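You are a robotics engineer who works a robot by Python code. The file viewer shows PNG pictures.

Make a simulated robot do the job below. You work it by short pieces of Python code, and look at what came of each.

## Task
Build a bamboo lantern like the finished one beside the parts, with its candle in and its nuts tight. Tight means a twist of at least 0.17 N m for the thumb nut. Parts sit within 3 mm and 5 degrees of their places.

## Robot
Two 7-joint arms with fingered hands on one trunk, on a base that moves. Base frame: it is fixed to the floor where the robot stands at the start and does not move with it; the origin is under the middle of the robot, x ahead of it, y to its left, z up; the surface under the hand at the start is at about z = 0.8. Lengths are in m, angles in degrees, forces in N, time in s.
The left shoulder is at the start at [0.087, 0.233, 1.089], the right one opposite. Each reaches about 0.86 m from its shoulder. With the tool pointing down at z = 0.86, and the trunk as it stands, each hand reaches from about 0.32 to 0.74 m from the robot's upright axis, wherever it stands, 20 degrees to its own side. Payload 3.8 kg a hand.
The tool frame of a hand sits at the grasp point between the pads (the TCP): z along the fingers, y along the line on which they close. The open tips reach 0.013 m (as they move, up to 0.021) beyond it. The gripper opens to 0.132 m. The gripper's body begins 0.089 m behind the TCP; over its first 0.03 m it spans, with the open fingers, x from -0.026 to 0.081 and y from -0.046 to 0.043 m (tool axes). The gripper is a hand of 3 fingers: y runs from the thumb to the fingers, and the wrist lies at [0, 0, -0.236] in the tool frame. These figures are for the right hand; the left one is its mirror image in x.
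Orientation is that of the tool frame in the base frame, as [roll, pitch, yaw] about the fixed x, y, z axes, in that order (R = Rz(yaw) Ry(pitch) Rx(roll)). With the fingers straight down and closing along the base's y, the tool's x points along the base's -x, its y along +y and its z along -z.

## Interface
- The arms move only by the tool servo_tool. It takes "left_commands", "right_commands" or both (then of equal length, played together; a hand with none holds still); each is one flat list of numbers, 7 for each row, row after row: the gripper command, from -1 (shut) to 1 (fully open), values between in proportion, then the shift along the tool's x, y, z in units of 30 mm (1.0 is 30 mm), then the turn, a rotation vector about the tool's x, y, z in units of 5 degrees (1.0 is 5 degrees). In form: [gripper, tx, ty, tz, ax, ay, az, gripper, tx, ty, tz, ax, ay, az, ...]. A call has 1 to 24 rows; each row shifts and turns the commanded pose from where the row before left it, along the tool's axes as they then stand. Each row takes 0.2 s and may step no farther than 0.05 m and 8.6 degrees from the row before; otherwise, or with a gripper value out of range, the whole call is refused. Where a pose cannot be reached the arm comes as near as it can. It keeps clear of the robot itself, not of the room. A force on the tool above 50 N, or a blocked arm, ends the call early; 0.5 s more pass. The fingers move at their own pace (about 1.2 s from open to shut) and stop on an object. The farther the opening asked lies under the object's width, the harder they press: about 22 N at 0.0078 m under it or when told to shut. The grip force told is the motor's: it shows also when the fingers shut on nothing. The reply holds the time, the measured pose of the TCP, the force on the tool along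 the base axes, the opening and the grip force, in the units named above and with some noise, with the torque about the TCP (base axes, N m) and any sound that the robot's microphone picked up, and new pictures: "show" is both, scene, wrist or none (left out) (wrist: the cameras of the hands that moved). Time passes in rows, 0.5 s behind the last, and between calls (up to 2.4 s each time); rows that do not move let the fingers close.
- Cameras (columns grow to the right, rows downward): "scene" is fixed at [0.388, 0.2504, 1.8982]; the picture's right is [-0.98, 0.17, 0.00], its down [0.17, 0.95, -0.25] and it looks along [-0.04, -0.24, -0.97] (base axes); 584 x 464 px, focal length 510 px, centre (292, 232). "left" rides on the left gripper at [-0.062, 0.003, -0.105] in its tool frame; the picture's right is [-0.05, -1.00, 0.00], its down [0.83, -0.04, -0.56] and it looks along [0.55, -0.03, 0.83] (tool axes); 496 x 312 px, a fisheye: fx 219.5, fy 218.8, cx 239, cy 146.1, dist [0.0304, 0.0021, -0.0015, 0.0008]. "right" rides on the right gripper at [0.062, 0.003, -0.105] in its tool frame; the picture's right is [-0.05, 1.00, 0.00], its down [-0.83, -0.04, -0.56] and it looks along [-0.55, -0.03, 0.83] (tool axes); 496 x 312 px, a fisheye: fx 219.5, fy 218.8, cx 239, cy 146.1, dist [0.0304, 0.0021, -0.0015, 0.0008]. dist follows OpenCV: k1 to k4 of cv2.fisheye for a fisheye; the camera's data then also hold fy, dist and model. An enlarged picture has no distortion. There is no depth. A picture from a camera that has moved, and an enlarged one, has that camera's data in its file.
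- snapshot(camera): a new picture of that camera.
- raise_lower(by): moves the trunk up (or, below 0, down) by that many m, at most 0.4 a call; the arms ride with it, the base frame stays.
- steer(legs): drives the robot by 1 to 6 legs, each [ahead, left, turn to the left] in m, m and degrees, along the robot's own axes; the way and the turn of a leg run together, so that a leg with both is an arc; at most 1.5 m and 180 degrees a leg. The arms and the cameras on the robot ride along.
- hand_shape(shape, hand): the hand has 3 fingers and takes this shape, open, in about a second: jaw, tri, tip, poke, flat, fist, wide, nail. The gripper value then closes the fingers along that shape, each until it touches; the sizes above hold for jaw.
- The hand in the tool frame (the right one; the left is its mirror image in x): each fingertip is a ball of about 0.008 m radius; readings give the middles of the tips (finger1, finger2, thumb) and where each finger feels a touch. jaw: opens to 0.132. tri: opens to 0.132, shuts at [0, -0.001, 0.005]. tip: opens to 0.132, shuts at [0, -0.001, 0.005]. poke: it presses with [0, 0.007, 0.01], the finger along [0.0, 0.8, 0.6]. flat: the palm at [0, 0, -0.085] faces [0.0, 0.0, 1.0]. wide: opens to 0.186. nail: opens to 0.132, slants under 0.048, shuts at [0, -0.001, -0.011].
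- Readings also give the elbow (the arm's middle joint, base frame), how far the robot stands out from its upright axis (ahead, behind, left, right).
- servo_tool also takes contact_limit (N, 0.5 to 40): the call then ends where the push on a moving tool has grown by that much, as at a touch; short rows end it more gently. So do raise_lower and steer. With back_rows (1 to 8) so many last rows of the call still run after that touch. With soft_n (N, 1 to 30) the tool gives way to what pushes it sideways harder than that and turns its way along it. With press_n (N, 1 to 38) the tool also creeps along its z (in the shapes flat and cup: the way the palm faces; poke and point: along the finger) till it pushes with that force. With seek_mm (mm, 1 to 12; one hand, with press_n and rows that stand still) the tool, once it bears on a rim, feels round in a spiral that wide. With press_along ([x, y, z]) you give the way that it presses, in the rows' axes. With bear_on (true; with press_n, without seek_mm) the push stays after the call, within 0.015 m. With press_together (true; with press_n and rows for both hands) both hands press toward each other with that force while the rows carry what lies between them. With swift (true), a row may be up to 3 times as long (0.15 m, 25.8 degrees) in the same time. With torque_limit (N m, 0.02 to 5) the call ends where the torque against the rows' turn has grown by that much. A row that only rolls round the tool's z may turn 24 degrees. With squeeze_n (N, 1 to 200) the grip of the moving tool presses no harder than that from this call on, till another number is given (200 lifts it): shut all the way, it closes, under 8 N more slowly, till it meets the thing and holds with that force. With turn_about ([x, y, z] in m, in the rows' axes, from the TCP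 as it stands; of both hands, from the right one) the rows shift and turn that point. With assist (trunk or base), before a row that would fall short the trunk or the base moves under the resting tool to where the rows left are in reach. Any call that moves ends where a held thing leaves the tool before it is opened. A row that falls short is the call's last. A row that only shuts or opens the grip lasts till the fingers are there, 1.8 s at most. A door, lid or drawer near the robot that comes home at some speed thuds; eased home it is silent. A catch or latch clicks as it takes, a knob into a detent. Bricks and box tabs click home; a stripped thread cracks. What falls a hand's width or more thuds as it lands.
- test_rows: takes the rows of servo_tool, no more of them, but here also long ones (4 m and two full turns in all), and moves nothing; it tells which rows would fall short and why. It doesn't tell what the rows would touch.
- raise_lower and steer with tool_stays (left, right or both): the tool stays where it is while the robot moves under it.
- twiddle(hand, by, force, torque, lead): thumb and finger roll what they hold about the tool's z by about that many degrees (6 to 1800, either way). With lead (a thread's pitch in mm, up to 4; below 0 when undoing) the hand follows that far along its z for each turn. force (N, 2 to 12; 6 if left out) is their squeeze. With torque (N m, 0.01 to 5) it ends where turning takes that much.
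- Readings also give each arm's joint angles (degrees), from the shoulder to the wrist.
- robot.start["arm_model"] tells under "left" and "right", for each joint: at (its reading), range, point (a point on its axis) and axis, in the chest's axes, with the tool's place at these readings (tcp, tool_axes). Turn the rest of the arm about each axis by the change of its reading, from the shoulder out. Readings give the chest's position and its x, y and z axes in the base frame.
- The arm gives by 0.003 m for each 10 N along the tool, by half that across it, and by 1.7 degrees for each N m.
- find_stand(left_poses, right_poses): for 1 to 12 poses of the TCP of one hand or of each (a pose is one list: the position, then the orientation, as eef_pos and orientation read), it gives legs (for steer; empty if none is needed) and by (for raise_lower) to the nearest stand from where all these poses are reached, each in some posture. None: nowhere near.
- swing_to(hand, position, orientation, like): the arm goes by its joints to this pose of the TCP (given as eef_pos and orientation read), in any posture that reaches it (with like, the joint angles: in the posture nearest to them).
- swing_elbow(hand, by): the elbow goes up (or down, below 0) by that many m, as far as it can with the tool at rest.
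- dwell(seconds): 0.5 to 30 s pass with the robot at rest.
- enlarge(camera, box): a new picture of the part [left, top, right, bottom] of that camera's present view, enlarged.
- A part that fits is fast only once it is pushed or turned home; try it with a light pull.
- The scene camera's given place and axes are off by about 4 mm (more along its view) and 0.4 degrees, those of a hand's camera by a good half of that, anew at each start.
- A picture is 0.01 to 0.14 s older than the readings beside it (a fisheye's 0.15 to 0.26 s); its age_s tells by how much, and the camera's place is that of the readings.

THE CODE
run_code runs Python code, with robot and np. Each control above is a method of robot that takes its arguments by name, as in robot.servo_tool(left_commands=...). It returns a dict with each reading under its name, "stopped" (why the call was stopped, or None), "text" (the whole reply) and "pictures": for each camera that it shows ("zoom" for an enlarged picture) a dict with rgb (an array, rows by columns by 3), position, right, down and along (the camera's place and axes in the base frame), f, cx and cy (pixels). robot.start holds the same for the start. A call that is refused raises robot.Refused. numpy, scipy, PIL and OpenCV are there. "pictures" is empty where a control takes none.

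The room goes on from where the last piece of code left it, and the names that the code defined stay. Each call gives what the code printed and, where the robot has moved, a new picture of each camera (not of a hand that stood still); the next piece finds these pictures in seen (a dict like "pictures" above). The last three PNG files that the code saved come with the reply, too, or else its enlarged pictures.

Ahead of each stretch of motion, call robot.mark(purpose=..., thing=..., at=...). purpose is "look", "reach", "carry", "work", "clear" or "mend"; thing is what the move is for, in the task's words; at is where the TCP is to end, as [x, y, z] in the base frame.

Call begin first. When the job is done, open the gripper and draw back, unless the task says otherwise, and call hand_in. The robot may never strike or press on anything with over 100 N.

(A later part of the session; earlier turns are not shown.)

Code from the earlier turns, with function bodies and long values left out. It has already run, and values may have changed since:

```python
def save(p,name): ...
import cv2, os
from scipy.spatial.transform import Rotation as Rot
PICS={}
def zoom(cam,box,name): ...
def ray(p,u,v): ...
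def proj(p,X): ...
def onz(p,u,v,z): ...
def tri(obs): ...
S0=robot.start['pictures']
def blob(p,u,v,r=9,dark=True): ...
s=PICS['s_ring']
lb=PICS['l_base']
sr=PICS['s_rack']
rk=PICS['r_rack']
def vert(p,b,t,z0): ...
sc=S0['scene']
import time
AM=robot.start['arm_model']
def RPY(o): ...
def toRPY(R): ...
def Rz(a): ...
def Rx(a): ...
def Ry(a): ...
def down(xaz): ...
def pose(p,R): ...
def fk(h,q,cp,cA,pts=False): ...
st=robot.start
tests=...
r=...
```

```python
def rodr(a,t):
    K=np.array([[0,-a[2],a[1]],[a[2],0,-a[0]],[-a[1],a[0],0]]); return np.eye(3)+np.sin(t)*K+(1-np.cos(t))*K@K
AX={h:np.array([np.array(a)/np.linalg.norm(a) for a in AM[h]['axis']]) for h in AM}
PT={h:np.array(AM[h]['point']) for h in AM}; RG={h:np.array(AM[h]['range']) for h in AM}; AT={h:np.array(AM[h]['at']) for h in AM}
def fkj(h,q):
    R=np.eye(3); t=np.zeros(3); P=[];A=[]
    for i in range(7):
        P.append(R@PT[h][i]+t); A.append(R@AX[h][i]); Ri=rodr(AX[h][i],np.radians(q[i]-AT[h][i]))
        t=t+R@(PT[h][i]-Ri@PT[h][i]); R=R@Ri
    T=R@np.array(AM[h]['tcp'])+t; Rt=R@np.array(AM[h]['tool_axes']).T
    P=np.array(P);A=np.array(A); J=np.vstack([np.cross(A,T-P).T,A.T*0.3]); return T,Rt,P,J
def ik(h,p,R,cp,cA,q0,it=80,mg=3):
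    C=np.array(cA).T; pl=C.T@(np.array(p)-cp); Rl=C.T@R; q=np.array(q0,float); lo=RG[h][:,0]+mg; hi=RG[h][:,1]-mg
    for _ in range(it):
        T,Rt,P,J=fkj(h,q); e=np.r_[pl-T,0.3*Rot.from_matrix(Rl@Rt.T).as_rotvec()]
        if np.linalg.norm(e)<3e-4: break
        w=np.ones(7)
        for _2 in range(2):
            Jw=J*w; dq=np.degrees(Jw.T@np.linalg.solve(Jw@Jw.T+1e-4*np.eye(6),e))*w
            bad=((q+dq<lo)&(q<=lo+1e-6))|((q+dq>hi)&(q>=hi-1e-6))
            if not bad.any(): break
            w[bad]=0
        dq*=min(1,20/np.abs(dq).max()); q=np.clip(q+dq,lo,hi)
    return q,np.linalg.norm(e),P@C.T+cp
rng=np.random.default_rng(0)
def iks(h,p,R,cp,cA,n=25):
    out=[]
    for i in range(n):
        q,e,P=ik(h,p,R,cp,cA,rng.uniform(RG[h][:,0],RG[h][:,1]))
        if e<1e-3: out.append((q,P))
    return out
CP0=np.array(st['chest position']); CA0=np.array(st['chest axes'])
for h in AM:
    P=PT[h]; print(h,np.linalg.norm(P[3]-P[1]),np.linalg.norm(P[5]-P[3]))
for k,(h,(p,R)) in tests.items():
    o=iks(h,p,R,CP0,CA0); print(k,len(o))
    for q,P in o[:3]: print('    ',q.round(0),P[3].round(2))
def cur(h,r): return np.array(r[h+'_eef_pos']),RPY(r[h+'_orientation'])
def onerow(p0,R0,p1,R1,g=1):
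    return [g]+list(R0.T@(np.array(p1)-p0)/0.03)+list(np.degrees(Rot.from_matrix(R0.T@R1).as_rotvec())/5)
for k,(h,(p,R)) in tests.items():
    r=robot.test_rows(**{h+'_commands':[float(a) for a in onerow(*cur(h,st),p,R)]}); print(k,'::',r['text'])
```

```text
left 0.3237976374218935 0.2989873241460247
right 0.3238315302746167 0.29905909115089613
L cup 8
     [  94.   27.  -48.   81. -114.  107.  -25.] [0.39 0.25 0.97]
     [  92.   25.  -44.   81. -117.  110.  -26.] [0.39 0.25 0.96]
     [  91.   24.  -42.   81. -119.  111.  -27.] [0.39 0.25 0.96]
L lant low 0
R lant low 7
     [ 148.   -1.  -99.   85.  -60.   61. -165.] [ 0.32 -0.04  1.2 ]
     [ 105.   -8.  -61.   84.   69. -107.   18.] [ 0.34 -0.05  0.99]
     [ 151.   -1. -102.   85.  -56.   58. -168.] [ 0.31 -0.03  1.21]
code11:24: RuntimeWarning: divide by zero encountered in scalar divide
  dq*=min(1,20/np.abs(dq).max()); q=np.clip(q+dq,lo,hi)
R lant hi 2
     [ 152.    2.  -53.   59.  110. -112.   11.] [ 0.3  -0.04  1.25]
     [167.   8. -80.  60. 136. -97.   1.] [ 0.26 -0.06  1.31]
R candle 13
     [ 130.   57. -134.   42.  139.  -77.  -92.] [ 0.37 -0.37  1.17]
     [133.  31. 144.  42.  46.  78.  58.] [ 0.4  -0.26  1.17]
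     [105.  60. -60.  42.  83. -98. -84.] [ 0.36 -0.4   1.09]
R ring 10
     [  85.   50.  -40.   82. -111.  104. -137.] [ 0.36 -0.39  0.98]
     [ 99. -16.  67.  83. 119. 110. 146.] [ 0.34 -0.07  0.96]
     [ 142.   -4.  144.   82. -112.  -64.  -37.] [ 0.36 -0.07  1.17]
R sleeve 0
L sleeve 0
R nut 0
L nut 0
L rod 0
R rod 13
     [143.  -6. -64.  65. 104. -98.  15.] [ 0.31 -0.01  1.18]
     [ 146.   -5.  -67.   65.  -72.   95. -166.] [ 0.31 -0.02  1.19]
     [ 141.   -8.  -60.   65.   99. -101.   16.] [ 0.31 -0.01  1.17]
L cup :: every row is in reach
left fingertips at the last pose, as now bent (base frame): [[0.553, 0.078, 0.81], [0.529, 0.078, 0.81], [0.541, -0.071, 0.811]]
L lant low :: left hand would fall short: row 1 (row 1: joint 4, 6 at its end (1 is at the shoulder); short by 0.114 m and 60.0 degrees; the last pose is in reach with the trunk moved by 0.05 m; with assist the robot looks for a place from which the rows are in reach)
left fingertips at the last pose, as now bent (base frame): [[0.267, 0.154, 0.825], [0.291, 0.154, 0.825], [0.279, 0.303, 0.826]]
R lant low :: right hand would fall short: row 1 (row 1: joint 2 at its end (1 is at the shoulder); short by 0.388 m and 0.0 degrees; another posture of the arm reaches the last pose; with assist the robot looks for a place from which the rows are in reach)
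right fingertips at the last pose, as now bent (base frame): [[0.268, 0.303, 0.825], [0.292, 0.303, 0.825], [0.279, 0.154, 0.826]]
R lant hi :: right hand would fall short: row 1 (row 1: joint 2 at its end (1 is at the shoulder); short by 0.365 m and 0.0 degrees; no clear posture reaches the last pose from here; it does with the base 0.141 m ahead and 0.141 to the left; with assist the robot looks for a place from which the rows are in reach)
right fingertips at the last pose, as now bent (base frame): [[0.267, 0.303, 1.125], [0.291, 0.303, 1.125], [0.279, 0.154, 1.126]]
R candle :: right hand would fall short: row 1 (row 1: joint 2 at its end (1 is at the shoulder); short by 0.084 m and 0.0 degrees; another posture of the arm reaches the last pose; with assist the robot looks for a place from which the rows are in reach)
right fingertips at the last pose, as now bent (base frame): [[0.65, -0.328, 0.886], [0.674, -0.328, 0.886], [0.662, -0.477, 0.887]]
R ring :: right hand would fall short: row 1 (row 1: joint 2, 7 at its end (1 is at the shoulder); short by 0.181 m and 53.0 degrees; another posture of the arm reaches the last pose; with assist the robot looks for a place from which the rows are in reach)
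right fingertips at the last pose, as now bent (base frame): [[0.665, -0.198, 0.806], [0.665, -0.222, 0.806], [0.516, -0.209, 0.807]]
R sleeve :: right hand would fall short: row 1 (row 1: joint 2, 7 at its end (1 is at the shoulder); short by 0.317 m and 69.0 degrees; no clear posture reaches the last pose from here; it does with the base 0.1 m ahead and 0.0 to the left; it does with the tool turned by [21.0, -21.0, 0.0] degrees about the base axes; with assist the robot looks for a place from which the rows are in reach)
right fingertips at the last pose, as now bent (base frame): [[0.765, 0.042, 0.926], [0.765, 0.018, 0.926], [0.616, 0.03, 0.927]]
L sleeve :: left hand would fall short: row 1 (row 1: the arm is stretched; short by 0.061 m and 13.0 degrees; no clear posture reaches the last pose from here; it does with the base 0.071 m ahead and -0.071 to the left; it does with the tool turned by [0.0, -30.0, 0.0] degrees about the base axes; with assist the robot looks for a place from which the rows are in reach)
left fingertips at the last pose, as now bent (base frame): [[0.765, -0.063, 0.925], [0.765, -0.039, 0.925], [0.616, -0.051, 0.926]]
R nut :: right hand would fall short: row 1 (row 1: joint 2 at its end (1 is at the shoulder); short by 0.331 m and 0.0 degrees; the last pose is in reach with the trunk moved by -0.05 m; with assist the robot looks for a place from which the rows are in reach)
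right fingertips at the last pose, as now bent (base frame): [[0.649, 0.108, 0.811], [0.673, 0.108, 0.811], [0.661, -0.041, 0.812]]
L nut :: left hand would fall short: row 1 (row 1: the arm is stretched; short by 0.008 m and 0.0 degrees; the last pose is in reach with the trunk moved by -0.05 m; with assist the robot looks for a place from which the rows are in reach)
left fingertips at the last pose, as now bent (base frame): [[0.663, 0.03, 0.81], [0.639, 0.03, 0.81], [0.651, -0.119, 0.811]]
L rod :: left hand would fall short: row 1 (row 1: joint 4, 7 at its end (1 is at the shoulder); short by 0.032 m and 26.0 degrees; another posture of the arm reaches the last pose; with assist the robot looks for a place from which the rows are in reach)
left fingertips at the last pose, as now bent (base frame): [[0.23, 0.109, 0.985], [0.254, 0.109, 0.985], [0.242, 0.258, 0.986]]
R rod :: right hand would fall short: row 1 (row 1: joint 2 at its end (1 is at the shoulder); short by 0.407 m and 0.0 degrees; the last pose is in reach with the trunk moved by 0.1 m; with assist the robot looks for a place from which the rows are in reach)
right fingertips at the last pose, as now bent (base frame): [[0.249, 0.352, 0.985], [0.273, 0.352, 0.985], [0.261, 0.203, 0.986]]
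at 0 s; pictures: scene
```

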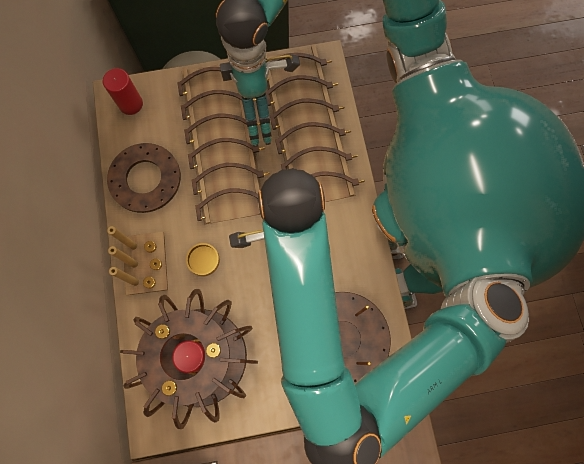

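```python
p=zoom('scene',[360,180,460,340],'s_rb')
p=zoom('left',[130,110,380,290],'l_body')
p=zoom('right',[0,0,250,200],'r_wide')
print(onz(sc,415,300,0.25),onz(sc,415,300,0.0),onz(sc,375,205,0.85),onz(sc,385,190,1.0))
```

```text
[-0.0366  0.1289  0.25  ] [-0.101   0.1105  0.    ] [ 0.1551 -0.0405  0.85  ] [ 0.1639 -0.0241  1.    ]
at 0 s; pictures: s_rb.png, l_body.png, r_wide.png
```

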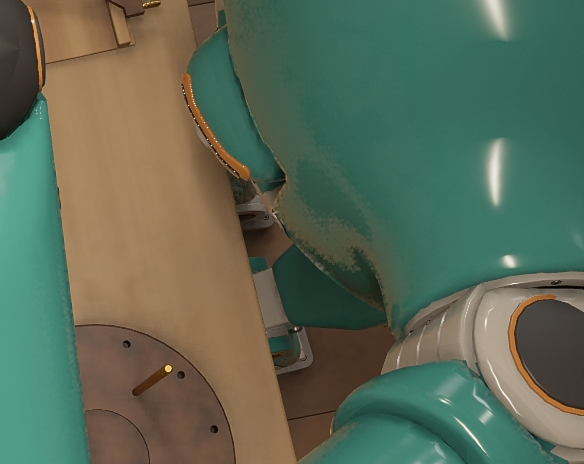

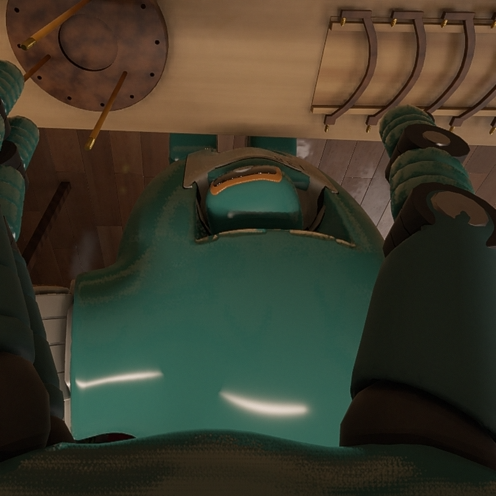

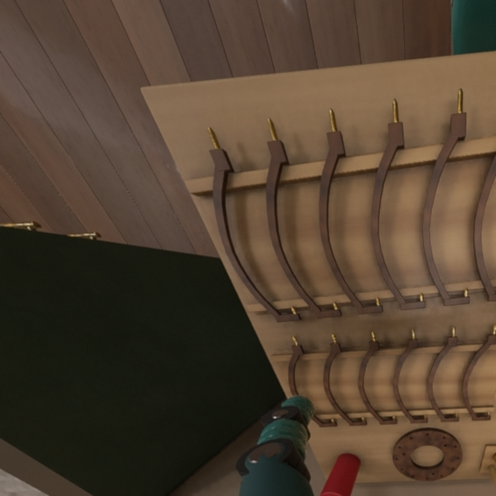

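```python
import re
def T1(h,p,R,r=None):
    r=r or st
    t=robot.test_rows(**{h+'_commands':[float(a) for a in onerow(*cur(h,r),p,R)]})['text']; return t.split('\n')[0]
t0=time.time()
for z in (0.7,0.85,1.0,1.15):
    for x in np.arange(0.66,0.9,0.02):
        t=T1('left',[x,0.233,z],down(180)); m=re.search(r'trunk moved by (\S+)',t)
        print(z,round(x,2),'OK' if 'every' in t else (m.group(1) if m else 'no'),end=' | ')
        if 'no clear' in t: break
    print()
print(time.time()-t0)
```

```text
0.7 0.66 OK | 0.7 0.68 OK | 0.7 0.7 -0.05 | 0.7 0.72 -0.1 | 0.7 0.74 -0.15 | 0.7 0.76 -0.25 | 0.7 0.78 -0.15; | 
0.85 0.66 OK | 0.85 0.68 OK | 0.85 0.7 OK | 0.85 0.72 -0.1 | 0.85 0.74 no | 
1.0 0.66 OK | 1.0 0.68 OK | 1.0 0.7 no | 
1.15 0.66 no | 
5.0377037525177
at 0 s; pictures: scene
```

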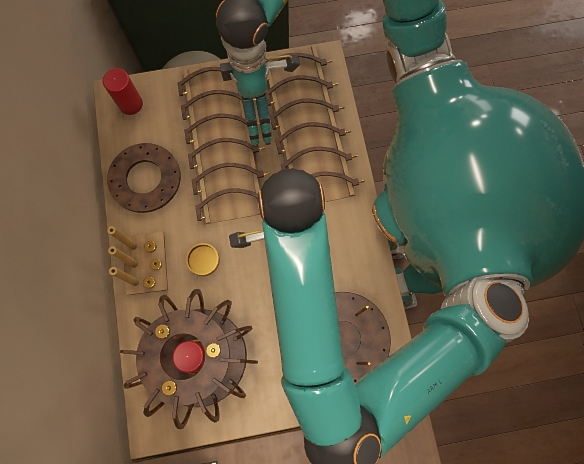

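```python
a=PICS['s_rb']; b=PICS['l_body']
print(tri([(a,187,77),(b,280,177)]),tri([(a,246,176),(b,212,190)]),tri([(a,203,128),(b,243,177)]))
print('notch',tri([(a,284,180),(b,196,240)]))
for u,v in [(190,150),(250,148),(310,165),(187,185)]: print([onz(b,u,v,z) for z in (0.8,0.7,0.6)])
for u,v in [(270,300),(290,355),(300,255),(385,320)]: print([onz(a,u,v,z) for z in (0.6,0.4,0.0)])
p=zoom('left',[205,135,320,200],'l_hip')
p=zoom('scene',[385,240,440,320],'s_leg')
p=zoom('right',[200,0,400,60],'r_leg')
```

```text
(array([ 0.1792, -0.0109,  0.945 ]), [0.0005, 0.0005]) (array([0.1561, 0.0642, 0.9466]), [0.0015, 0.0015]) (array([0.1768, 0.0286, 0.9457]), [0.0031, 0.0031])
notch (array([0.1492, 0.0822, 1.0116]), [0.0001, 0.0001])
[array([0.1033, 0.0964, 0.8   ]), array([0.0282, 0.0989, 0.7   ]), array([-0.0469,  0.1015,  0.6   ])]
[array([ 0.1123, -0.0002,  0.8   ]), array([ 0.0393, -0.0202,  0.7   ]), array([-0.0337, -0.0401,  0.6   ])]
[array([ 0.0823, -0.1048,  0.8   ]), array([ 0.0023, -0.1492,  0.7   ]), array([-0.0777, -0.1936,  0.6   ])]
[array([0.0267, 0.0998, 0.8   ]), array([-0.0663,  0.1032,  0.7   ]), array([-0.1593,  0.1066,  0.6   ])]
[array([0.0755, 0.1079, 0.6   ]), array([0.0273, 0.0859, 0.4   ]), array([-0.069,  0.042,  0.   ])]
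[array([0.0692, 0.1581, 0.6   ]), array([0.0201, 0.1439, 0.4   ]), array([-0.0781,  0.1155,  0.    ])]
[array([0.04  , 0.0732, 0.6   ]), array([-0.0136,  0.0459,  0.4   ]), array([-0.1208, -0.0086,  0.    ])]
[array([-0.0202,  0.1428,  0.6   ]), array([-0.0831,  0.1262,  0.4   ]), array([-0.2088,  0.0931,  0.    ])]
at 0 s; pictures: l_hip.png, s_leg.png, r_leg.png
```

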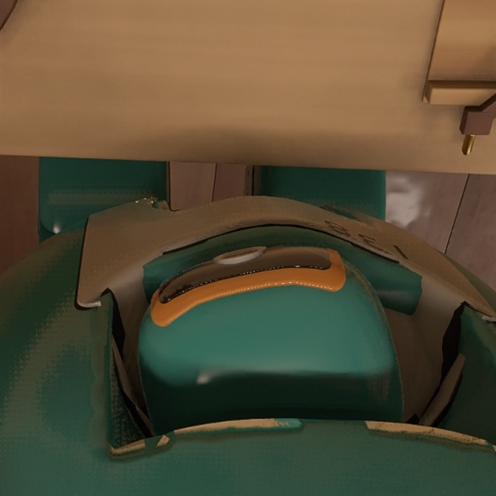

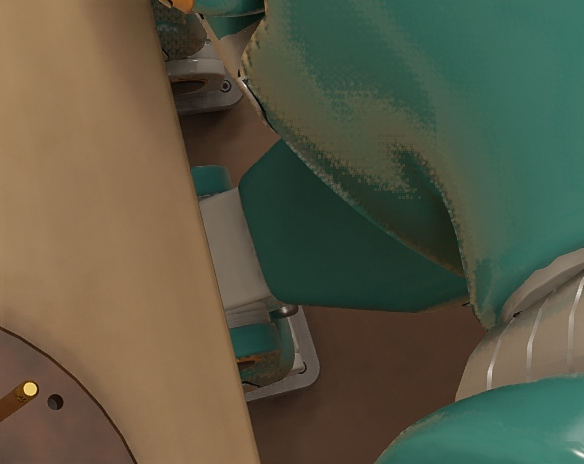

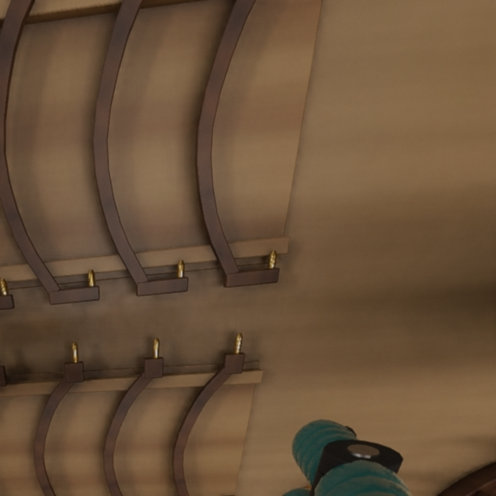

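```python
w=PICS['r_wide']
print('cab corner floor',onz(w,221,258,0.0),onz(w,221,258,0.1))
print('cab vertical',vert(w,(221,258),(0,227),0.0))
print([onz(sc,289,v,0.0) for v in (0,20,40)])
p=zoom('scene',[0,0,330,130],'s_far')
p=zoom('right',[0,60,130,260],'r_cab')
R0=S0['right']
for u,v in [(5,215),(25,232),(150,218),(250,224),(350,222)]:
    print(u,v,[onz(R0,u,v,z).round(3) for z in (0.8,0.0)])
```

```text
cab corner floor [ 0.1634 -1.1029  0.    ] [ 0.177  -1.0252  0.1   ]
cab vertical (array([ 0.1634, -1.1029,  0.    ]), array([ 0.1655, -1.1032,  0.5667]))
[array([ 0.1345, -1.2525,  0.    ]), array([ 0.1518, -1.1537,  0.    ]), array([ 0.1688, -1.0571,  0.    ])]
5 215 [array([ 0.874, -1.344,  0.8  ]), array([ 2.194, -4.012,  0.   ])]
25 232 [array([ 0.984, -1.277,  0.8  ]), array([ 2.565, -3.786,  0.   ])]
150 218 [array([ 0.76 , -0.479,  0.8  ]), array([ 1.81 , -1.094,  0.   ])]
250 224 [array([ 0.784, -0.216,  0.8  ]), array([ 1.891, -0.206,  0.   ])]
350 222 [array([0.818, 0.069, 0.8  ]), array([2.006, 0.755, 0.   ])]
at 0 s; pictures: s_far.png, r_cab.png
```

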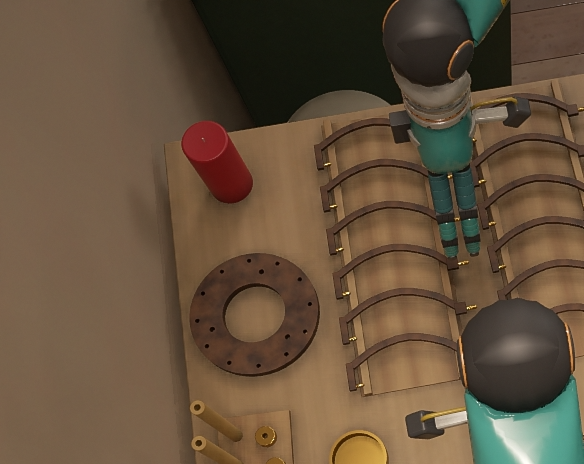

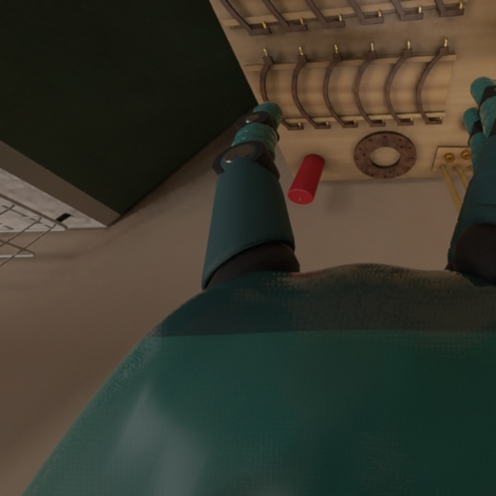

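```python
w=PICS['r_cab']
def ony(p,u,v,y):
    o,d=ray(p,u,v); return o+d*(y-o[1])/d[1]
for a in [(215,146),(122,213),(107,227),(2,146)]: print(ony(w,*a,-1.103))
w=PICS['s_far']
for a in [(190,0),(250,120)]: print(ony(w,*a,-1.103))
sA=PICS['s_ribA']; rb=PICS['r_rib']
print('foot tip',tri([(sA,524,201),(rb,124,57)]))
print('hook tip',tri([(sA,208,285),(rb,134,407)]))
print('hook corner',tri([(sA,171,297),(rb,145,432)]),tri([(sA,161,230),(rb,70,434)]))
print('foot corner',tri([(sA,492,188),(rb,100,99)]),tri([(sA,496,215),(rb,137,98)]))
p=zoom('scene',[185,155,265,215],'s_rib2')
p=zoom('right',[245,50,305,160],'r_rib2')
```

```text
[ 0.9022 -1.103   0.438 ]
[ 0.8596 -1.103   0.8194]
[ 0.8636 -1.103   0.862 ]
[ 0.5479 -1.103   0.8306]
[ 0.8199 -1.103   0.3326]
[ 0.8227 -1.103  -0.1013]
foot tip (array([ 0.3674, -0.1647,  0.8179]), [0.0028, 0.0028])
hook tip (array([ 0.5236, -0.1503,  0.817 ]), [0.0027, 0.0027])
hook corner (array([ 0.5401, -0.1454,  0.8177]), [0.0005, 0.0005]) (array([ 0.5412, -0.1816,  0.8147]), [0.0008, 0.0008])
foot corner (array([ 0.3814, -0.1732,  0.8202]), [0.0026, 0.0026]) (array([ 0.3818, -0.1592,  0.82  ]), [0.0026, 0.0026])
at 0 s; pictures: s_rib2.png, r_rib2.png
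```

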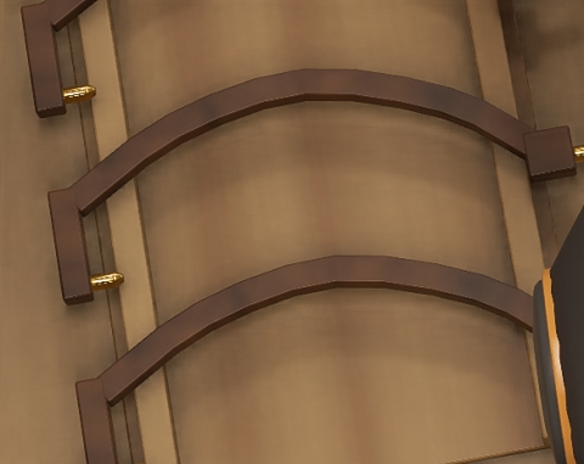

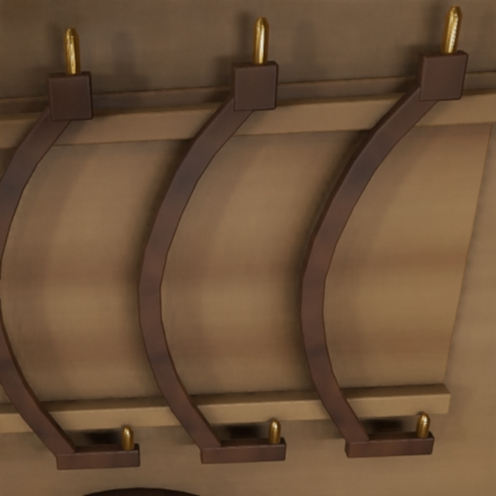

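```python
for i in range(4):
    r=robot.dwell(seconds=0.5)
    pl=robot.snapshot(camera='left')['pictures']['left']; pr=robot.snapshot(camera='right')['pictures']['right']
    print(r['left_eef_pos'],r['left_orientation'],pl['position'],pl['along'],pl['right'])
    print('     ',r['right_eef_pos'],r['right_orientation'],pr['position'],pr['along'], r['robot x, y, heading'],r['chest position'])
print(r['text'])
```

```text
[0.3625, 0.08, 1.1231] [180.0, 0.0, -179.9] [0.425  0.0853 1.2281] [-0.5536 -0.0299 -0.8322] [ 0.0522 -0.9986  0.001 ]
      [0.3781, -0.2233, 1.0329] [-180.0, -0.1, -180.0] [ 0.3172 -0.2199  1.1372] [ 0.5551 -0.0284 -0.8314] [0.0008, 0.0007, -0.3] [0.0406, 0.001, 1.0735]
[0.3625, 0.08, 1.1231] [180.0, 0.0, -179.9] [0.425  0.0853 1.2282] [-0.5535 -0.0299 -0.8323] [ 0.0522 -0.9986  0.0011]
      [0.3781, -0.2233, 1.0328] [-180.0, -0.1, -180.0] [ 0.3172 -0.22    1.1372] [ 0.5551 -0.0284 -0.8313] [0.0008, 0.0007, -0.3] [0.0406, 0.001, 1.0735]
[0.3625, 0.08, 1.1232] [180.0, 0.0, -179.9] [0.425  0.0853 1.2282] [-0.5534 -0.0299 -0.8323] [ 0.0522 -0.9986  0.0011]
      [0.3781, -0.2233, 1.0328] [-180.0, -0.1, -180.0] [ 0.3172 -0.2199  1.1372] [ 0.5551 -0.0285 -0.8313] [0.0008, 0.0007, -0.3] [0.0406, 0.001, 1.0735]
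[0.3625, 0.08, 1.1232] [180.0, 0.0, -179.9] [0.425  0.0853 1.2282] [-0.5534 -0.0299 -0.8323] [ 0.0522 -0.9986  0.0011]
      [0.3781, -0.2233, 1.0328] [-180.0, -0.1, -180.0] [ 0.3172 -0.2199  1.1372] [ 0.5551 -0.0286 -0.8313] [0.0008, 0.0007, -0.3] [0.0406, 0.001, 1.0735]
clock: 2.0
left_eef_pos: [0.3625, 0.08, 1.1232]
left_orientation: [180.0, 0.0, -179.9]
left_ft_force: [0.5, 0.5, -0.7]
left_mean force: [0.23, 0.13, -0.5]
left_torque: [-0.02, 0.02, 0.02]
left_gripper_width: 0.132
left_finger_force: 0.1
left_shape: jaw
left_fingertips: [[-0.0121, 0.0737, 0.0049], [0.0124, 0.0737, 0.005], [0.0006, -0.0749, 0.0039]]
left_joint angles: [136.1, 56.6, -55.2, 107.2, -54.9, 111.8, 2.6]
left_elbow: [0.3504, 0.3518, 1.2302]
right_eef_pos: [0.3781, -0.2233, 1.0328]
right_orientation: [-180.0, -0.1, -180.0]
right_ft_force: [-0.2, -0.1, 0.1]
right_mean force: [0.59, -0.21, -0.33]
right_torque: [0.03, 0.04, 0.0]
right_gripper_width: 0.1322
right_finger_force: 0.1
right_shape: jaw
right_fingertips: [[0.0121, 0.0739, 0.0049], [-0.0121, 0.0735, 0.0048], [0.0001, -0.0747, 0.0037]]
right_joint angles: [17.9, 146.7, 26.8, 116.8, -37.0, 74.3, 132.9]
right_elbow: [0.1526, -0.4101, 1.3283]
trunk travel left (down, up): [-0.375, 0.107]
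robot x, y, heading: [0.0008, 0.0007, -0.3]
stands out: [0.451, 0.28, 0.419, 0.485]
chest position: [0.0406, 0.001, 1.0735]
chest axes: [[0.8929, 0.0, -0.4503], [0.0, 1.0, 0.0], [0.4503, 0.0, 0.8929]]
at 2 s; pictures: scene
```

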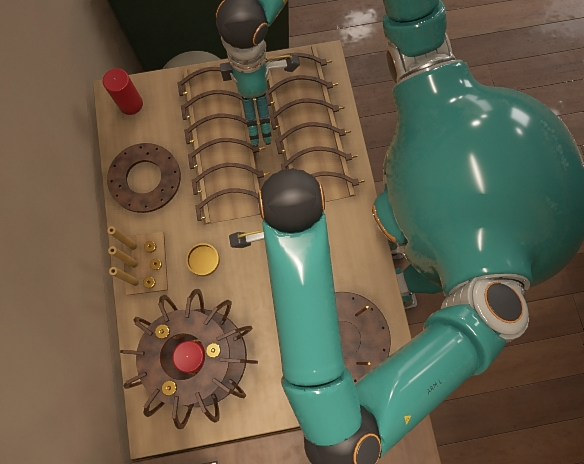

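```python
def chest_at(x,y,hd):
    R=Rz(hd+0.3); return R@(CP0-np.array([0.0008,0.0007,0]))+np.array([x,y,0]), (R@CA0.T).T
def camdown(c): return down(c+180)   # left hand: camera toward azimuth c
def marg(h,q): return np.minimum(q-RG[h][:,0],RG[h][:,1]-q)
def follow(h,q,p0,R0,p1,R1,cp,cA,n=20,turn=None):
    rv=Rot.from_matrix(R1@R0.T).as_rotvec() if turn is None else np.array([0,0,np.radians(turn)])
    worst=0
    for s in np.linspace(0,1,n+1)[1:]:
        q,e,P=ik(h,p0+(np.array(p1)-p0)*s,Rot.from_rotvec(rv*s).as_matrix()@R0,cp,cA,q,mg=1); worst=max(worst,e)
    return q,worst,P
for stand in [(-0.015,-0.30,-20),(-0.01,-0.26,-20),(-0.01,-0.33,-12)]:
    cp,cA=chest_at(*stand); q=np.array(st['left_joint angles']); p,R=fk('left',q,cp,cA); print(stand,p)
    seq=[('cup',[0.54,0.005,0.815],58),('over',[0.278,0.228,1.02],58),('cupin',[0.278,0.228,0.83],58),('over',[0.278,0.228,1.02],58),('candle',[0.661,-0.402,0.89],0),
     ('over',[0.278,0.228,1.10],58),('sleeve',[0.69,-0.053,0.935],90),('rod',[0.241,0.183,1.13],90),('sleeve',[0.69,0.027,0.935],90),('rod',[0.26,0.277,1.13],90),('ring',[0.59,-0.21,0.81],90),('nut',[0.65,-0.04,0.812],90),('rod',[0.241,0.183,0.985],90)]
    for n,p1,c in seq:
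        q,e,P=follow('left',q,p,R,p1,camdown(c),cp,cA); p=np.array(p1); R=camdown(c); print('  %-7s'%n,q.round(0),round(e,4),P[3].round(2))
```

```text
(-0.015, -0.3, -20) [ 0.3527 -0.3468  1.1226]
  cup     [ 88. 109. -78. 108. -79.  69.   8.] 0.0 [0.31 0.16 1.15]
  over    [130. 146. -77.  99. -79. 114. -28.] 0.1548 [0.1  0.2  1.18]
  cupin   [  24.  146.  -93.  119.   16.   25. -113.] 0.1056 [0.28 0.07 1.3 ]
  over    [ -65.  146. -104.  101.   73.  114. -161.] 0.0841 [0.39 0.06 1.15]
  candle  [113.  36. -62.  45. -98.  98. -37.] 0.2624 [ 0.46 -0.18  1.09]
  over    [119. 146. -62.  93. -74. 114. -31.] 0.0992 [0.11 0.18 1.22]
  sleeve  [111.  83. -78.  65. -80.  95.  28.] 0.0747 [0.41 0.06 1.14]
  rod     [110. 146. -56. 103. -61. 114.  13.] 0.1358 [0.11 0.17 1.24]
  sleeve  [107.  88. -75.  59. -80.  95.  17.] 0.1119 [0.4  0.09 1.14]
  rod     [ 85. 146. -59.  60. -65. 114. -28.] 0.1369 [0.1  0.19 1.2 ]
  ring    [112.  76. -93.  97. -82.  73.  63.] 0.1099 [0.43 0.03 1.13]
  nut     [106.  89. -93.  81. -76.  73.  33.] 0.0001 [0.39 0.09 1.13]
  rod     [120. 146. -72. 116. -65. 114.  21.] 0.1704 [0.12 0.21 1.1 ]
(-0.01, -0.26, -20) [ 0.3577 -0.3068  1.1226]
  cup     [ 89. 105. -76. 112. -82.  71.  16.] 0.0 [0.33 0.19 1.14]
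  over    [137. 146. -76. 112. -73. 114. -13.] 0.127 [0.11 0.24 1.16]
  cupin   [ 29. 146. -92. 125.   3.  19. -99.] 0.1142 [0.26 0.12 1.3 ]
  over    [ -65.  146. -102.  110.   71.  114. -170.] 0.1119 [0.39 0.1  1.15]
  candle  [ 114.   26.  -55.   33. -107.  100.  -40.] 0.2809 [ 0.45 -0.2   1.08]
  over    [119. 146. -61. 103. -66. 114. -19.] 0.1024 [0.11 0.22 1.22]
  sleeve  [111.  80. -75.  68. -81.  96.  34.] 0.0776 [0.43 0.09 1.14]
  rod     [114. 146. -57. 120. -54. 114.  29.] 0.1317 [0.11 0.21 1.24]
  sleeve  [104.  86. -69.  65. -83.  97.  24.] 0.1021 [0.41 0.12 1.13]
  rod     [106. 146. -57.  82. -73. 114.  -8.] 0.1167 [0.12 0.21 1.25]
  ring    [112.  71. -91.  95. -82.  75.  67.] 0.1024 [0.45 0.04 1.12]
  nut     [106.  86. -91.  84. -78.  74.  40.] 0.0001 [0.41 0.12 1.12]
  rod     [122. 146. -68. 130. -58. 114.  36.] 0.1548 [0.13 0.25 1.09]
(-0.01, -0.33, -12) [ 0.3606 -0.3252  1.1226]
  cup     [ 89.  99. -74. 102. -82.  74.   5.] 0.0 [0.29 0.15 1.13]
  over    [142. 146. -83. 104. -83. 114. -31.] 0.0853 [0.04 0.19 1.15]
  cupin   [ 52. 146. -90. 117. -41.  36. -60.] 0.0497 [0.12 0.12 1.29]
  over    [144. 146. -83. 105. -83. 114. -31.] 0.1113 [0.04 0.19 1.14]
  candle  [125.  27. -93.  34. -71.  88. -46.] 0.0192 [ 0.43 -0.21  1.13]
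  over    [117. 146. -64.  97. -71. 114. -36.] 0.025 [0.04 0.17 1.21]
  sleeve  [109.  69. -66.  54. -89. 100.  22.] 0.0056 [0.41 0.03 1.12]
  rod     [ 97. 146. -55.  98. -59. 114.   0.] 0.0692 [0.04 0.16 1.22]
  sleeve  [105.  72. -60.  47. -94. 102.  10.] 0.0454 [0.4  0.05 1.11]
  rod     [107. 146. -59.  82. -74. 114. -18.] 0.0297 [0.05 0.15 1.24]
  ring    [102.  67. -75.  91. -89.  83.  59.] 0.0207 [0.41 0.03 1.08]
  nut     [ 97.  77. -74.  73. -84.  82.  30.] 0.0001 [0.38 0.08 1.09]
  rod     [143. 146. -86. 116. -77. 114.  14.] 0.1234 [0.04 0.19 1.14]
at 2 s; pictures: none, as the robot has not moved
```

```python
def ikn(h,p,R,cp,cA,q0,qref=None,steps=40):
    # IK with null-space descent on distance to joint limits
    q,e,P=ik(h,p,R,cp,cA,q0,mg=1)
    mid=RG[h].mean(1); half=(RG[h][:,1]-RG[h][:,0])/2
    for _ in range(steps):
        T,Rt,_P,J=fkj(h,q); n=np.linalg.svd(J)[2][-1]
        g=((q-mid)/half)**5/half if qref is None else (q-qref)/1e4
        st_=-(g@n)*300; st_=np.clip(st_,-3,3)
        q,e,P=ik(h,p,R,cp,cA,q+n*st_,mg=1)
    return q,e,P
for stand in [(-0.015,0.02,28),(-0.02,0.0,32)]:
    cp,cA=chest_at(*stand); q=np.array([110,30,-60,100,-70,100,0.]); print(stand)
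    seq=[('cup',[0.54,0.005,0.815],0),('over',[0.278,0.228,1.02],44),('cupin',[0.278,0.228,0.83],44),('over',[0.278,0.228,1.02],44),('candle',[0.661,-0.402,0.89],-60),
     ('over',[0.278,0.228,1.10],44),('sleeve',[0.69,-0.053,0.935],-90),('rod',[0.241,0.183,1.13],0),('rodlow',[0.241,0.183,0.95],0),('sleeve',[0.69,0.027,0.935],-90),('rod',[0.26,0.277,1.13],0),('ring',[0.59,-0.21,0.81],-90),('nut',[0.65,-0.04,0.812],-90),('rod',[0.241,0.183,0.985],0)]
    p=None
    for n,p1,c in seq:
        if p is not None: q,e,P=follow('right',q,p,R,p1,down(c),cp,cA)
        else: e=0
        q0=q.copy(); q,e2,P=ikn('right',p1,down(c),cp,cA,q,steps=15)
        p=np.array(p1); R=down(c); print('  %-7s'%n,q0.round(0),round(e,3),q.round(0),round(e2,4),P[3].round(2))
ps=[pose([0.278,0.228,0.83],down(44)),pose([0.241,0.183,1.13],down(0)),pose([0.26,0.277,1.13],down(0)),pose([0.241,0.183,0.95],down(0)),pose([0.69,0.027,0.935],down(-90)),pose([0.661,-0.402,0.89],down(-60)),pose([0.66,0.034,0.812],down(-90))]
print(robot.find_stand(right_poses=ps)['text'])
```

```text
(-0.015, 0.02, 28)
  cup     [110.  30. -60. 100. -70. 100.   0.] 0 [ 88.  79. -61. 111. -91.  86.  -9.] 0.0 [ 0.47 -0.28  1.07]
  over    [126.  33. -56. 105. -72. 107.  -1.] 0.0 [131.  36. -62. 105. -69. 101.  -3.] 0.0002 [ 0.45 -0.01  1.19]
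  cupin   [114.  33. -77. 114. -91.  87.   0.] 0.0 [116.  33. -79. 114. -90.  85.   0.] 0.0001 [ 0.46 -0.    1.09]
  over    [133.  37. -64. 106. -67.  99.  -4.] 0.0 [135.  38. -68. 106. -66.  96.  -5.] 0.0002 [ 0.44 -0.02  1.21]
  candle  [ 99. 111. -90.  65. -68.  82. -26.] 0.0 [ 98. 111. -88.  65. -67.  82. -26.] 0.0001 [ 0.36 -0.39  1.16]
  over    [141.  37. -61.  96. -61. 106.  -8.] 0.0 [143.  38. -65.  96. -59. 103.  -9.] 0.0001 [ 0.42 -0.02  1.25]
  sleeve  [119.  80. -88.  73. -75.  91.  47.] 0.0 [120.  80. -88.  73. -75.  91.  47.] 0.0 [ 0.47 -0.25  1.16]
  rod     [151.  43. -66. 103. -49. 101.  39.] 0.0 [151.  44. -66. 103. -49. 101.  39.] 0.0 [ 0.41 -0.05  1.29]
  rodlow  [137.  41. -77. 123. -68.  82.  49.] 0.0 [136.  41. -77. 123. -68.  82.  49.] 0.0002 [ 0.45 -0.03  1.21]
  sleeve  [123.  68. -91.  66. -74.  90.  52.] 0.0 [123.  68. -91.  66. -73.  90.  51.] 0.0 [ 0.48 -0.19  1.16]
  rod     [151.  30. -70.  81. -56. 104.  29.] 0.0 [152.  30. -71.  81. -55. 103.  28.] 0.0 [0.38 0.01 1.28]
  ring    [ 108.  108. -101.  105.  -79.   67.   45.] 0.0 [106. 108. -98. 105. -79.  68.  45.] 0.0 [ 0.37 -0.39  1.15]
  nut     [111.  81. -95.  87. -78.  73.  57.] 0.0 [110.  81. -93.  87. -79.  74.  57.] 0.0001 [ 0.47 -0.27  1.13]
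  rod     [139.  42. -74. 120. -63.  86.  47.] 0.0 [139.  42. -74. 120. -63.  86.  47.] 0.0 [ 0.44 -0.04  1.23]
(-0.02, 0.0, 32)
  cup     [110.  30. -60. 100. -70. 100.   0.] 0 [ 86.  82. -60. 112. -90.  85.  -7.] 0.0 [ 0.47 -0.29  1.08]
  over    [125.  35. -56. 104. -73. 107.  -0.] 0.0 [130.  38. -62. 104. -69. 102.  -2.] 0.0002 [ 0.45 -0.01  1.19]
  cupin   [113.  35. -76. 113. -91.  88.   1.] 0.0 [115.  35. -79. 113. -90.  85.   1.] 0.0001 [ 0.47 -0.    1.09]
  over    [132.  39. -65. 104. -68. 100.  -3.] 0.0 [134.  40. -68. 105. -66.  97.  -4.] 0.0002 [ 0.44 -0.02  1.21]
  candle  [100. 116. -93.  69. -66.  80. -25.] 0.0 [ 98. 116. -91.  69. -66.  80. -25.] 0.0 [ 0.36 -0.4   1.17]
  over    [139.  38. -61.  95. -62. 107.  -6.] 0.0 [142.  40. -65.  95. -60. 104.  -8.] 0.0001 [ 0.42 -0.02  1.25]
  sleeve  [118.  84. -87.  75. -76.  91.  49.] 0.0 [118.  84. -87.  75. -75.  91.  49.] 0.0 [ 0.47 -0.26  1.16]
  rod     [149.  45. -66. 102. -50. 102.  41.] 0.0 [150.  45. -67. 102. -50. 102.  41.] 0.0 [ 0.41 -0.05  1.29]
  rodlow  [135.  43. -77. 122. -68.  83.  50.] 0.0 [135.  43. -77. 122. -68.  83.  50.] 0.0002 [ 0.45 -0.03  1.21]
  sleeve  [122.  72. -91.  67. -74.  90.  53.] 0.0 [122.  72. -91.  67. -74.  90.  53.] 0.0 [ 0.49 -0.19  1.16]
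  rod     [150.  31. -71.  79. -57. 104.  30.] 0.0 [151.  32. -72.  79. -56. 103.  29.] 0.0 [0.38 0.02 1.28]
  ring    [ 109.  112. -102.  107.  -79.   67.   47.] 0.0 [106. 112. -99. 107. -79.  67.  47.] 0.0 [ 0.38 -0.39  1.16]
  nut     [111.  84. -96.  89. -78.  72.  58.] 0.0 [109.  84. -94.  89. -78.  73.  59.] 0.0001 [ 0.48 -0.27  1.13]
  rod     [138.  44. -75. 119. -64.  86.  48.] 0.0 [138.  44. -75. 119. -64.  86.  48.] 0.0 [ 0.44 -0.04  1.23]
legs: [[0.0, -0.075, 0.0], [0.0, 0.0, 60.0]]
by: 0.0
at 2 s; pictures: scene
```

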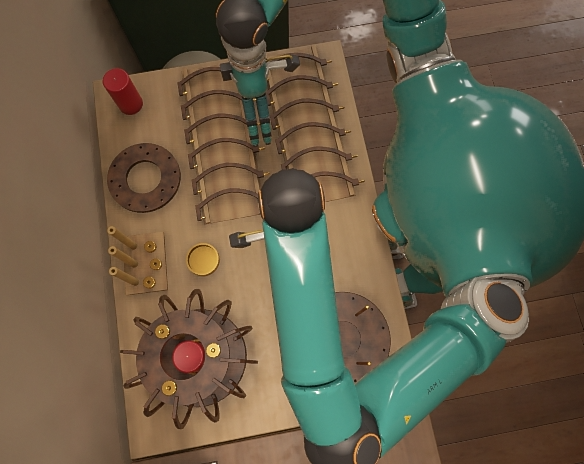

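```python
for q_ in ps: print(np.round(q_,2),robot.find_stand(right_poses=[q_])['text'].replace('\n',' '))
# the same poses as seen from the present stand
def back(p,R,stand):
    Rr=Rz(-stand[2]); return Rr@(np.array(p)-np.array([stand[0],stand[1],0])),Rr@R
for q_ in ps:
    p,R=back(q_[:3],RPY(q_[3:]),(-0.015,0.02,28)); print(p,robot.find_stand(right_poses=[pose(p,R)])['text'].replace('\n',' '),'|',T1('right',p,R)[:230])
```

```text
[  0.28   0.23   0.83 180.     0.    44.  ] legs: [[0.0, 0.0, 15.0]] by: 0.0
[  0.24   0.18   1.13 180.     0.     0.  ] legs: [[-0.075, 0.075, 0.0]] by: 0.1
[  0.26   0.28   1.13 180.     0.     0.  ] legs: [[-0.075, 0.075, 0.0], [0.0, 0.0, 30.0]] by: 0.1
[  0.24   0.18   0.95 180.     0.     0.  ] legs: [] by: 0.1
[  0.69   0.03   0.94 180.     0.   -90.  ] legs: [[0.0, 0.0, 60.0]] by: 0.0
[  0.66  -0.4    0.89 180.     0.   -60.  ] legs: [[0.0, -0.15, 0.0], [0.0, 0.0, 30.0]] by: 0.0
[  0.66   0.03   0.81 180.     0.   -90.  ] legs: [[0.0, 0.0, 60.0]] by: 0.0
[0.3564 0.0461 0.83  ] legs: [] by: 0.0 | right hand would fall short: row 1 (row 1: joint 2, 7 at its end (1 is at the shoulder); short by 0.281 m and 136.0 degrees; another posture of the arm reaches the last pose; with assist the robot looks for a place from which the 
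[0.3026 0.0237 1.13  ] legs: [] by: 0.0 | right hand would fall short: row 1 (row 1: joint 2 at its end (1 is at the shoulder); short by 0.159 m and 87.0 degrees; another posture of the arm reaches the last pose; with assist the robot looks for a place from which the rows
[0.3635 0.0978 1.13  ] legs: [[0.0, 0.0, 15.0]] by: 0.0 | right hand would fall short: row 1 (row 1: joint 2 at its end (1 is at the shoulder); short by 0.235 m and 106.0 degrees; the last pose is in reach with the trunk moved by 0.1 m; with assist the robot looks for a place from which 
[0.3026 0.0237 0.95  ] legs: [] by: 0.0 | right hand would fall short: row 1 (row 1: joint 2 at its end (1 is at the shoulder); short by 0.152 m and 85.0 degrees; another posture of the arm reaches the last pose; with assist the robot looks for a place from which the rows
[ 0.6258 -0.3248  0.935 ] legs: [[0.0, 0.0, 30.0]] by: 0.0 | right hand would fall short: row 1 (row 1: joint 2 at its end (1 is at the shoulder); short by 0.055 m and 12.0 degrees; another posture of the arm reaches the last pose; with assist the robot looks for a place from which the rows
[ 0.3988 -0.69    0.89  ] legs: [[0.0, -0.075, 0.0]] by: 0.0 | every row is in reach
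[ 0.6026 -0.3045  0.812 ] legs: [[0.0, 0.0, 15.0]] by: 0.0 | right hand would fall short: row 1 (row 1: joint 1, 2 at its end (1 is at the shoulder); short by 0.055 m and 11.0 degrees; another posture of the arm reaches the last pose; with assist the robot looks for a place from which the r
at 2 s; pictures: scene
```

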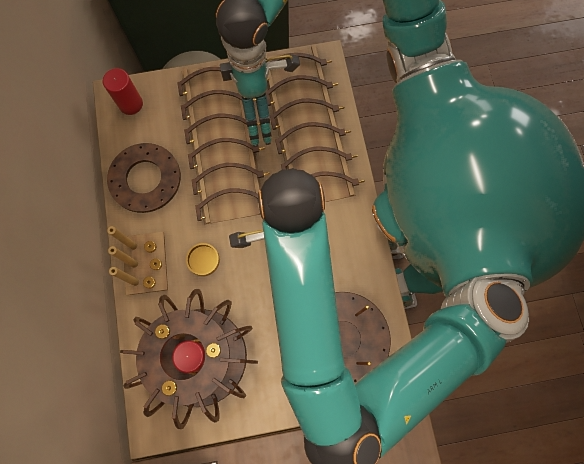

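```python
import warnings; warnings.filterwarnings('ignore')
DELTA={c:np.zeros(6) for c in ('scene','left','right')}
def corr(p,cam=None,d=None):
    cam=cam or p['cam']; d=DELTA[cam] if d is None else d
    A=np.stack([p['right'],p['down'],p['along']],1).astype(float)
    U,_,Vt=np.linalg.svd(A); A=U@Vt
    B=A@Rot.from_rotvec(d[3:]).as_matrix(); q=dict(p); q['position']=np.array(p['position'])+A@d[:3]
    q['right'],q['down'],q['along']=B[:,0],B[:,1],B[:,2]; return q
def snap(cam):
    p=dict(robot.snapshot(camera=cam)['pictures'][cam]); p['cam']=cam; return p
def zoom(cam,box,name=None):
    r=robot.enlarge(camera=cam,box=[int(round(b)) for b in box]); p=dict(r['pictures']['zoom']); p['cam']=cam
    if name: PICS[name]=p; save(p,name+'.png')
    return p
def zat(cam,X,rad,name=None,minw=40):
    f=corr(snap(cam)); X=np.array(X,float); H,W=f['rgb'].shape[:2]
    d=X-f['position']; d/=np.linalg.norm(d); a=np.cross(d,f['down']); a/=np.linalg.norm(a); b=np.cross(d,a)
    uv=proj(f,[X+rad*(np.cos(t)*a+np.sin(t)*b) for t in np.linspace(0,6.28,13)])
    lo=uv.min(0); hi=uv.max(0); c=(lo+hi)/2; hw=np.maximum((hi-lo)/2,minw/2)
    box=[max(0,c[0]-hw[0]),max(0,c[1]-hw[1]),min(W,c[0]+hw[0]),min(H,c[1]+hw[1])]
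    if box[2]-box[0]<8 or box[3]-box[1]<8: return None
    return zoom(cam,box,name)
def circ(c,r,a0,n,z): return np.array([[c[0]+r*np.cos(np.radians(a0+360/n*k)),c[1]+r*np.sin(np.radians(a0+360/n*k)),z] for k in range(n)])
LM={}
for k,X in enumerate(circ((0.6487,-0.2096),0.0717,-1.5,12,0.815)): LM['r%d'%k]=X
for k,X in enumerate(circ((0.6487,-0.2096),0.056,13.5,3,0.815)): LM['R%d'%k]=X
for k,X in enumerate(circ((0.2772,0.2280),0.088,6.0,12,0.818)): LM['b%d'%k]=X
def holefit(p,X,dia,search=0.007):
    q=corr(p); uv=proj(q,X)[0]; dist=(np.array(X)-q['position'])@q['along']; pp=q['f']/dist
    r=int(max(6,(dia*0.5+search)*pp)); H,W=p['rgb'].shape[:2]; u,v=int(uv[0]),int(uv[1])
    if u-r<0 or v-r<0 or u+r>=W or v+r>=H or dist<0.02: return None
    w=cv2.GaussianBlur(p['rgb'][v-r:v+r+1,u-r:u+r+1].astype(np.float32),(0,0),0.7); g=w[...,0]+w[...,1]*0.5
    med=np.median(g); mn=np.percentile(g,0.5)
    c=np.median(w.reshape(-1,3),0)
    if mn>0.55*med or c[0]<c[1]*1.1: return None
    m=(g<(med+mn)/2*0.92).astype(np.uint8); n,lab,stt,cen=cv2.connectedComponentsWithStats(m)
    t=np.linspace(0,6.283,24,endpoint=False); e=proj(q,np.array(X)+dia/2*np.stack([np.cos(t),np.sin(t),0*t],1)); A0=cv2.contourArea(e.astype(np.float32))
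    best=None
    for i in range(1,n):
        x,y,ww,hh,A=stt[i]
        if x==0 or y==0 or x+ww==2*r+1 or y+hh==2*r+1: continue
        pts=np.argwhere(lab==i)[:,::-1].astype(np.float32); hull=cv2.convexHull(pts); M=cv2.moments(hull)
        Ah=M['m00']+cv2.arcLength(hull,True)/2
        if M['m00']<3 or not 0.7<Ah/A0<1.4: continue
        cc=np.array([M['m10'],M['m01']])/M['m00'] if A/Ah<0.9 else cen[i]
        dd=np.linalg.norm(cc-r)
        if best is None or dd<best[0]: best=(dd,cc+[u-r,v-r]+np.array([0.5,0.5]),Ah/A0)
    return None if best is None else best[1:]
OBS=[]  # (view id, pic data, name, u, v)
VID=[0]
def lite(p): return {k:v for k,v in p.items() if k!='rgb'}
def observe(cam,groups='rb',show=False,search=0.007):
    VID[0]+=1; out={}
    for g in groups:
        names=[n for n in LM if n[0].lower()==g]; c=np.mean([LM[n] for n in names],0)
        subs={}
        for n in names: subs.setdefault(int(((np.degrees(np.arctan2(*(LM[n]-c)[[1,0]]))+360+10)%360)//90),[]).append(n)
        for sub in subs.values():
            cc=np.mean([LM[n] for n in sub],0)
            try: p=zat(cam,cc,0.062)
            except robot.Refused as e: continue
            if p is None: continue
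            for n in sub:
                f=holefit(p,LM[n],0.0066 if n[0]=='R' else 0.0055,search)
                if f is not None:
                    OBS.append((VID[0],lite(p),n,*f[0])); X=onz(corr(p),*f[0],LM[n][2]); out[n]=((X-LM[n])[:2]*1000).round(1).tolist()
    print('view',VID[0],cam,len(out),out if show else (np.mean(list(out.values()),0).round(2) if out else ''))
    return out
_=observe('scene','rb',True,0.010); _=observe('left','b',True); _=observe('right','rb',True,0.009)
```

```text
view 1 scene 19 {'r0': [-1.6, 3.2], 'r1': [-1.9, 3.2], 'r2': [-2.0, 3.0], 'R0': [-1.8, 2.9], 'r3': [-1.9, 2.7], 'r4': [-2.0, 2.4], 'r5': [-1.8, 2.1], 'R1': [-1.5, 1.9], 'r6': [-1.8, 2.0], 'r7': [-1.6, 2.1], 'r8': [-1.3, 2.3], 'R2': [-1.2, 2.5], 'r9': [-1.3, 2.4], 'r10': [-1.2, 2.8], 'r11': [-1.3, 3.0], 'b5': [-0.2, -3.7], 'b6': [-0.9, -2.8], 'b7': [-2.1, -2.4], 'b8': [-3.6, -2.8]}
view 2 left 11 {'b0': [0.7, -1.4], 'b1': [1.8, -1.1], 'b2': [2.7, -0.3], 'b4': [2.7, 1.9], 'b5': [1.9, 2.7], 'b6': [0.9, 3.0], 'b7': [-0.2, 2.7], 'b8': [-1.1, 1.9], 'b9': [-1.3, 1.0], 'b10': [-1.1, -0.2], 'b11': [-0.4, -1.1]}
view 3 right 20 {'r0': [2.9, -1.9], 'r1': [3.2, -2.0], 'r2': [3.2, -1.9], 'R0': [2.8, -2.0], 'r3': [3.1, -1.9], 'r4': [2.9, -2.0], 'r5': [2.8, -1.9], 'R1': [3.0, -2.0], 'r6': [2.6, -2.1], 'r7': [2.5, -1.9], 'r8': [2.5, -1.9], 'R2': [2.5, -1.7], 'r9': [2.6, -2.0], 'r10': [2.7, -2.0], 'r11': [2.8, -2.1], 'b0': [5.9, 1.9], 'b8': [3.5, 4.7], 'b9': [3.3, 3.5], 'b10': [3.6, 2.7], 'b11': [4.4, 2.0]}
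at 2 s; pictures: 160_zoom.png, 162_zoom.png, 164_zoom.png
```

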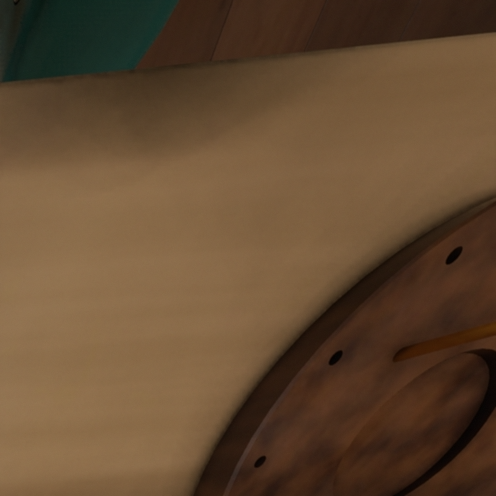

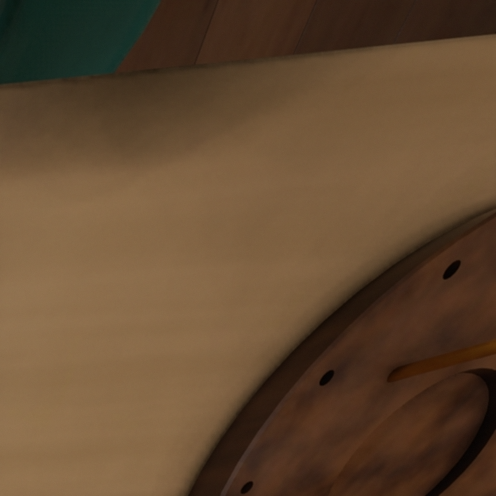

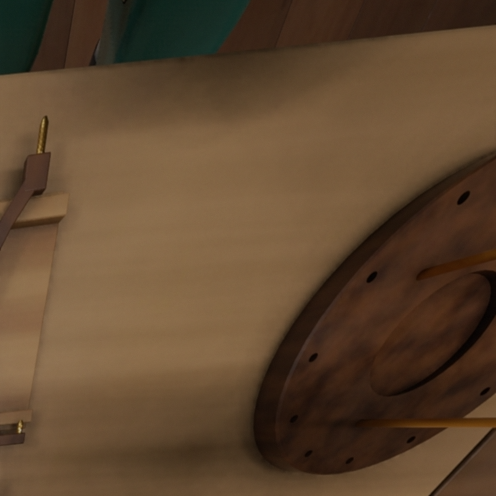

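```python
robot.mark(purpose='reach',thing='candle cup',at=[0.424,0.0,1.033])
ST=robot.steer(legs=[[-0.011,0.022,28.3]]); print(ST['text'])
```

```text
clock: 4.0
left_eef_pos: [0.2685, 0.2576, 1.1241]
left_orientation: [-179.9, 0.1, -152.3]
left_ft_force: [0.3, 0.4, -0.3]
left_torque: [0.0, 0.0, 0.02]
left_gripper_width: 0.132
left_finger_force: 0.1
left_shape: jaw
left_fingertips: [[-0.0121, 0.0737, 0.0049], [0.0124, 0.0737, 0.005], [0.0006, -0.0749, 0.0039]]
left_joint angles: [136.0, 56.7, -55.2, 107.2, -54.9, 111.8, 2.6]
left_elbow: [0.1323, 0.4924, 1.2319]
right_eef_pos: [0.4234, -0.0035, 1.0329]
right_orientation: [179.9, 0.0, -152.3]
right_ft_force: [-0.1, 0.3, 0.5]
right_torque: [0.02, 0.01, 0.0]
right_gripper_width: 0.1322
right_finger_force: 0.1
right_shape: jaw
right_fingertips: [[0.0121, 0.0739, 0.0049], [-0.0121, 0.0735, 0.0048], [0.0001, -0.0747, 0.0037]]
right_joint angles: [17.8, 146.7, 26.8, 116.8, -37.0, 74.3, 133.0]
right_elbow: [0.3086, -0.2752, 1.3294]
trunk travel left (down, up): [-0.375, 0.107]
robot x, y, heading: [-0.019, 0.0182, 27.9]
stands out: [0.451, 0.28, 0.419, 0.485]
chest position: [0.0206, 0.0367, 1.0754]
chest axes: [[0.7904, 0.4151, -0.4505], [-0.4649, 0.8853, 0.0001], [0.3988, 0.2094, 0.8928]]
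at 4 s; pictures: scene, right, left
```

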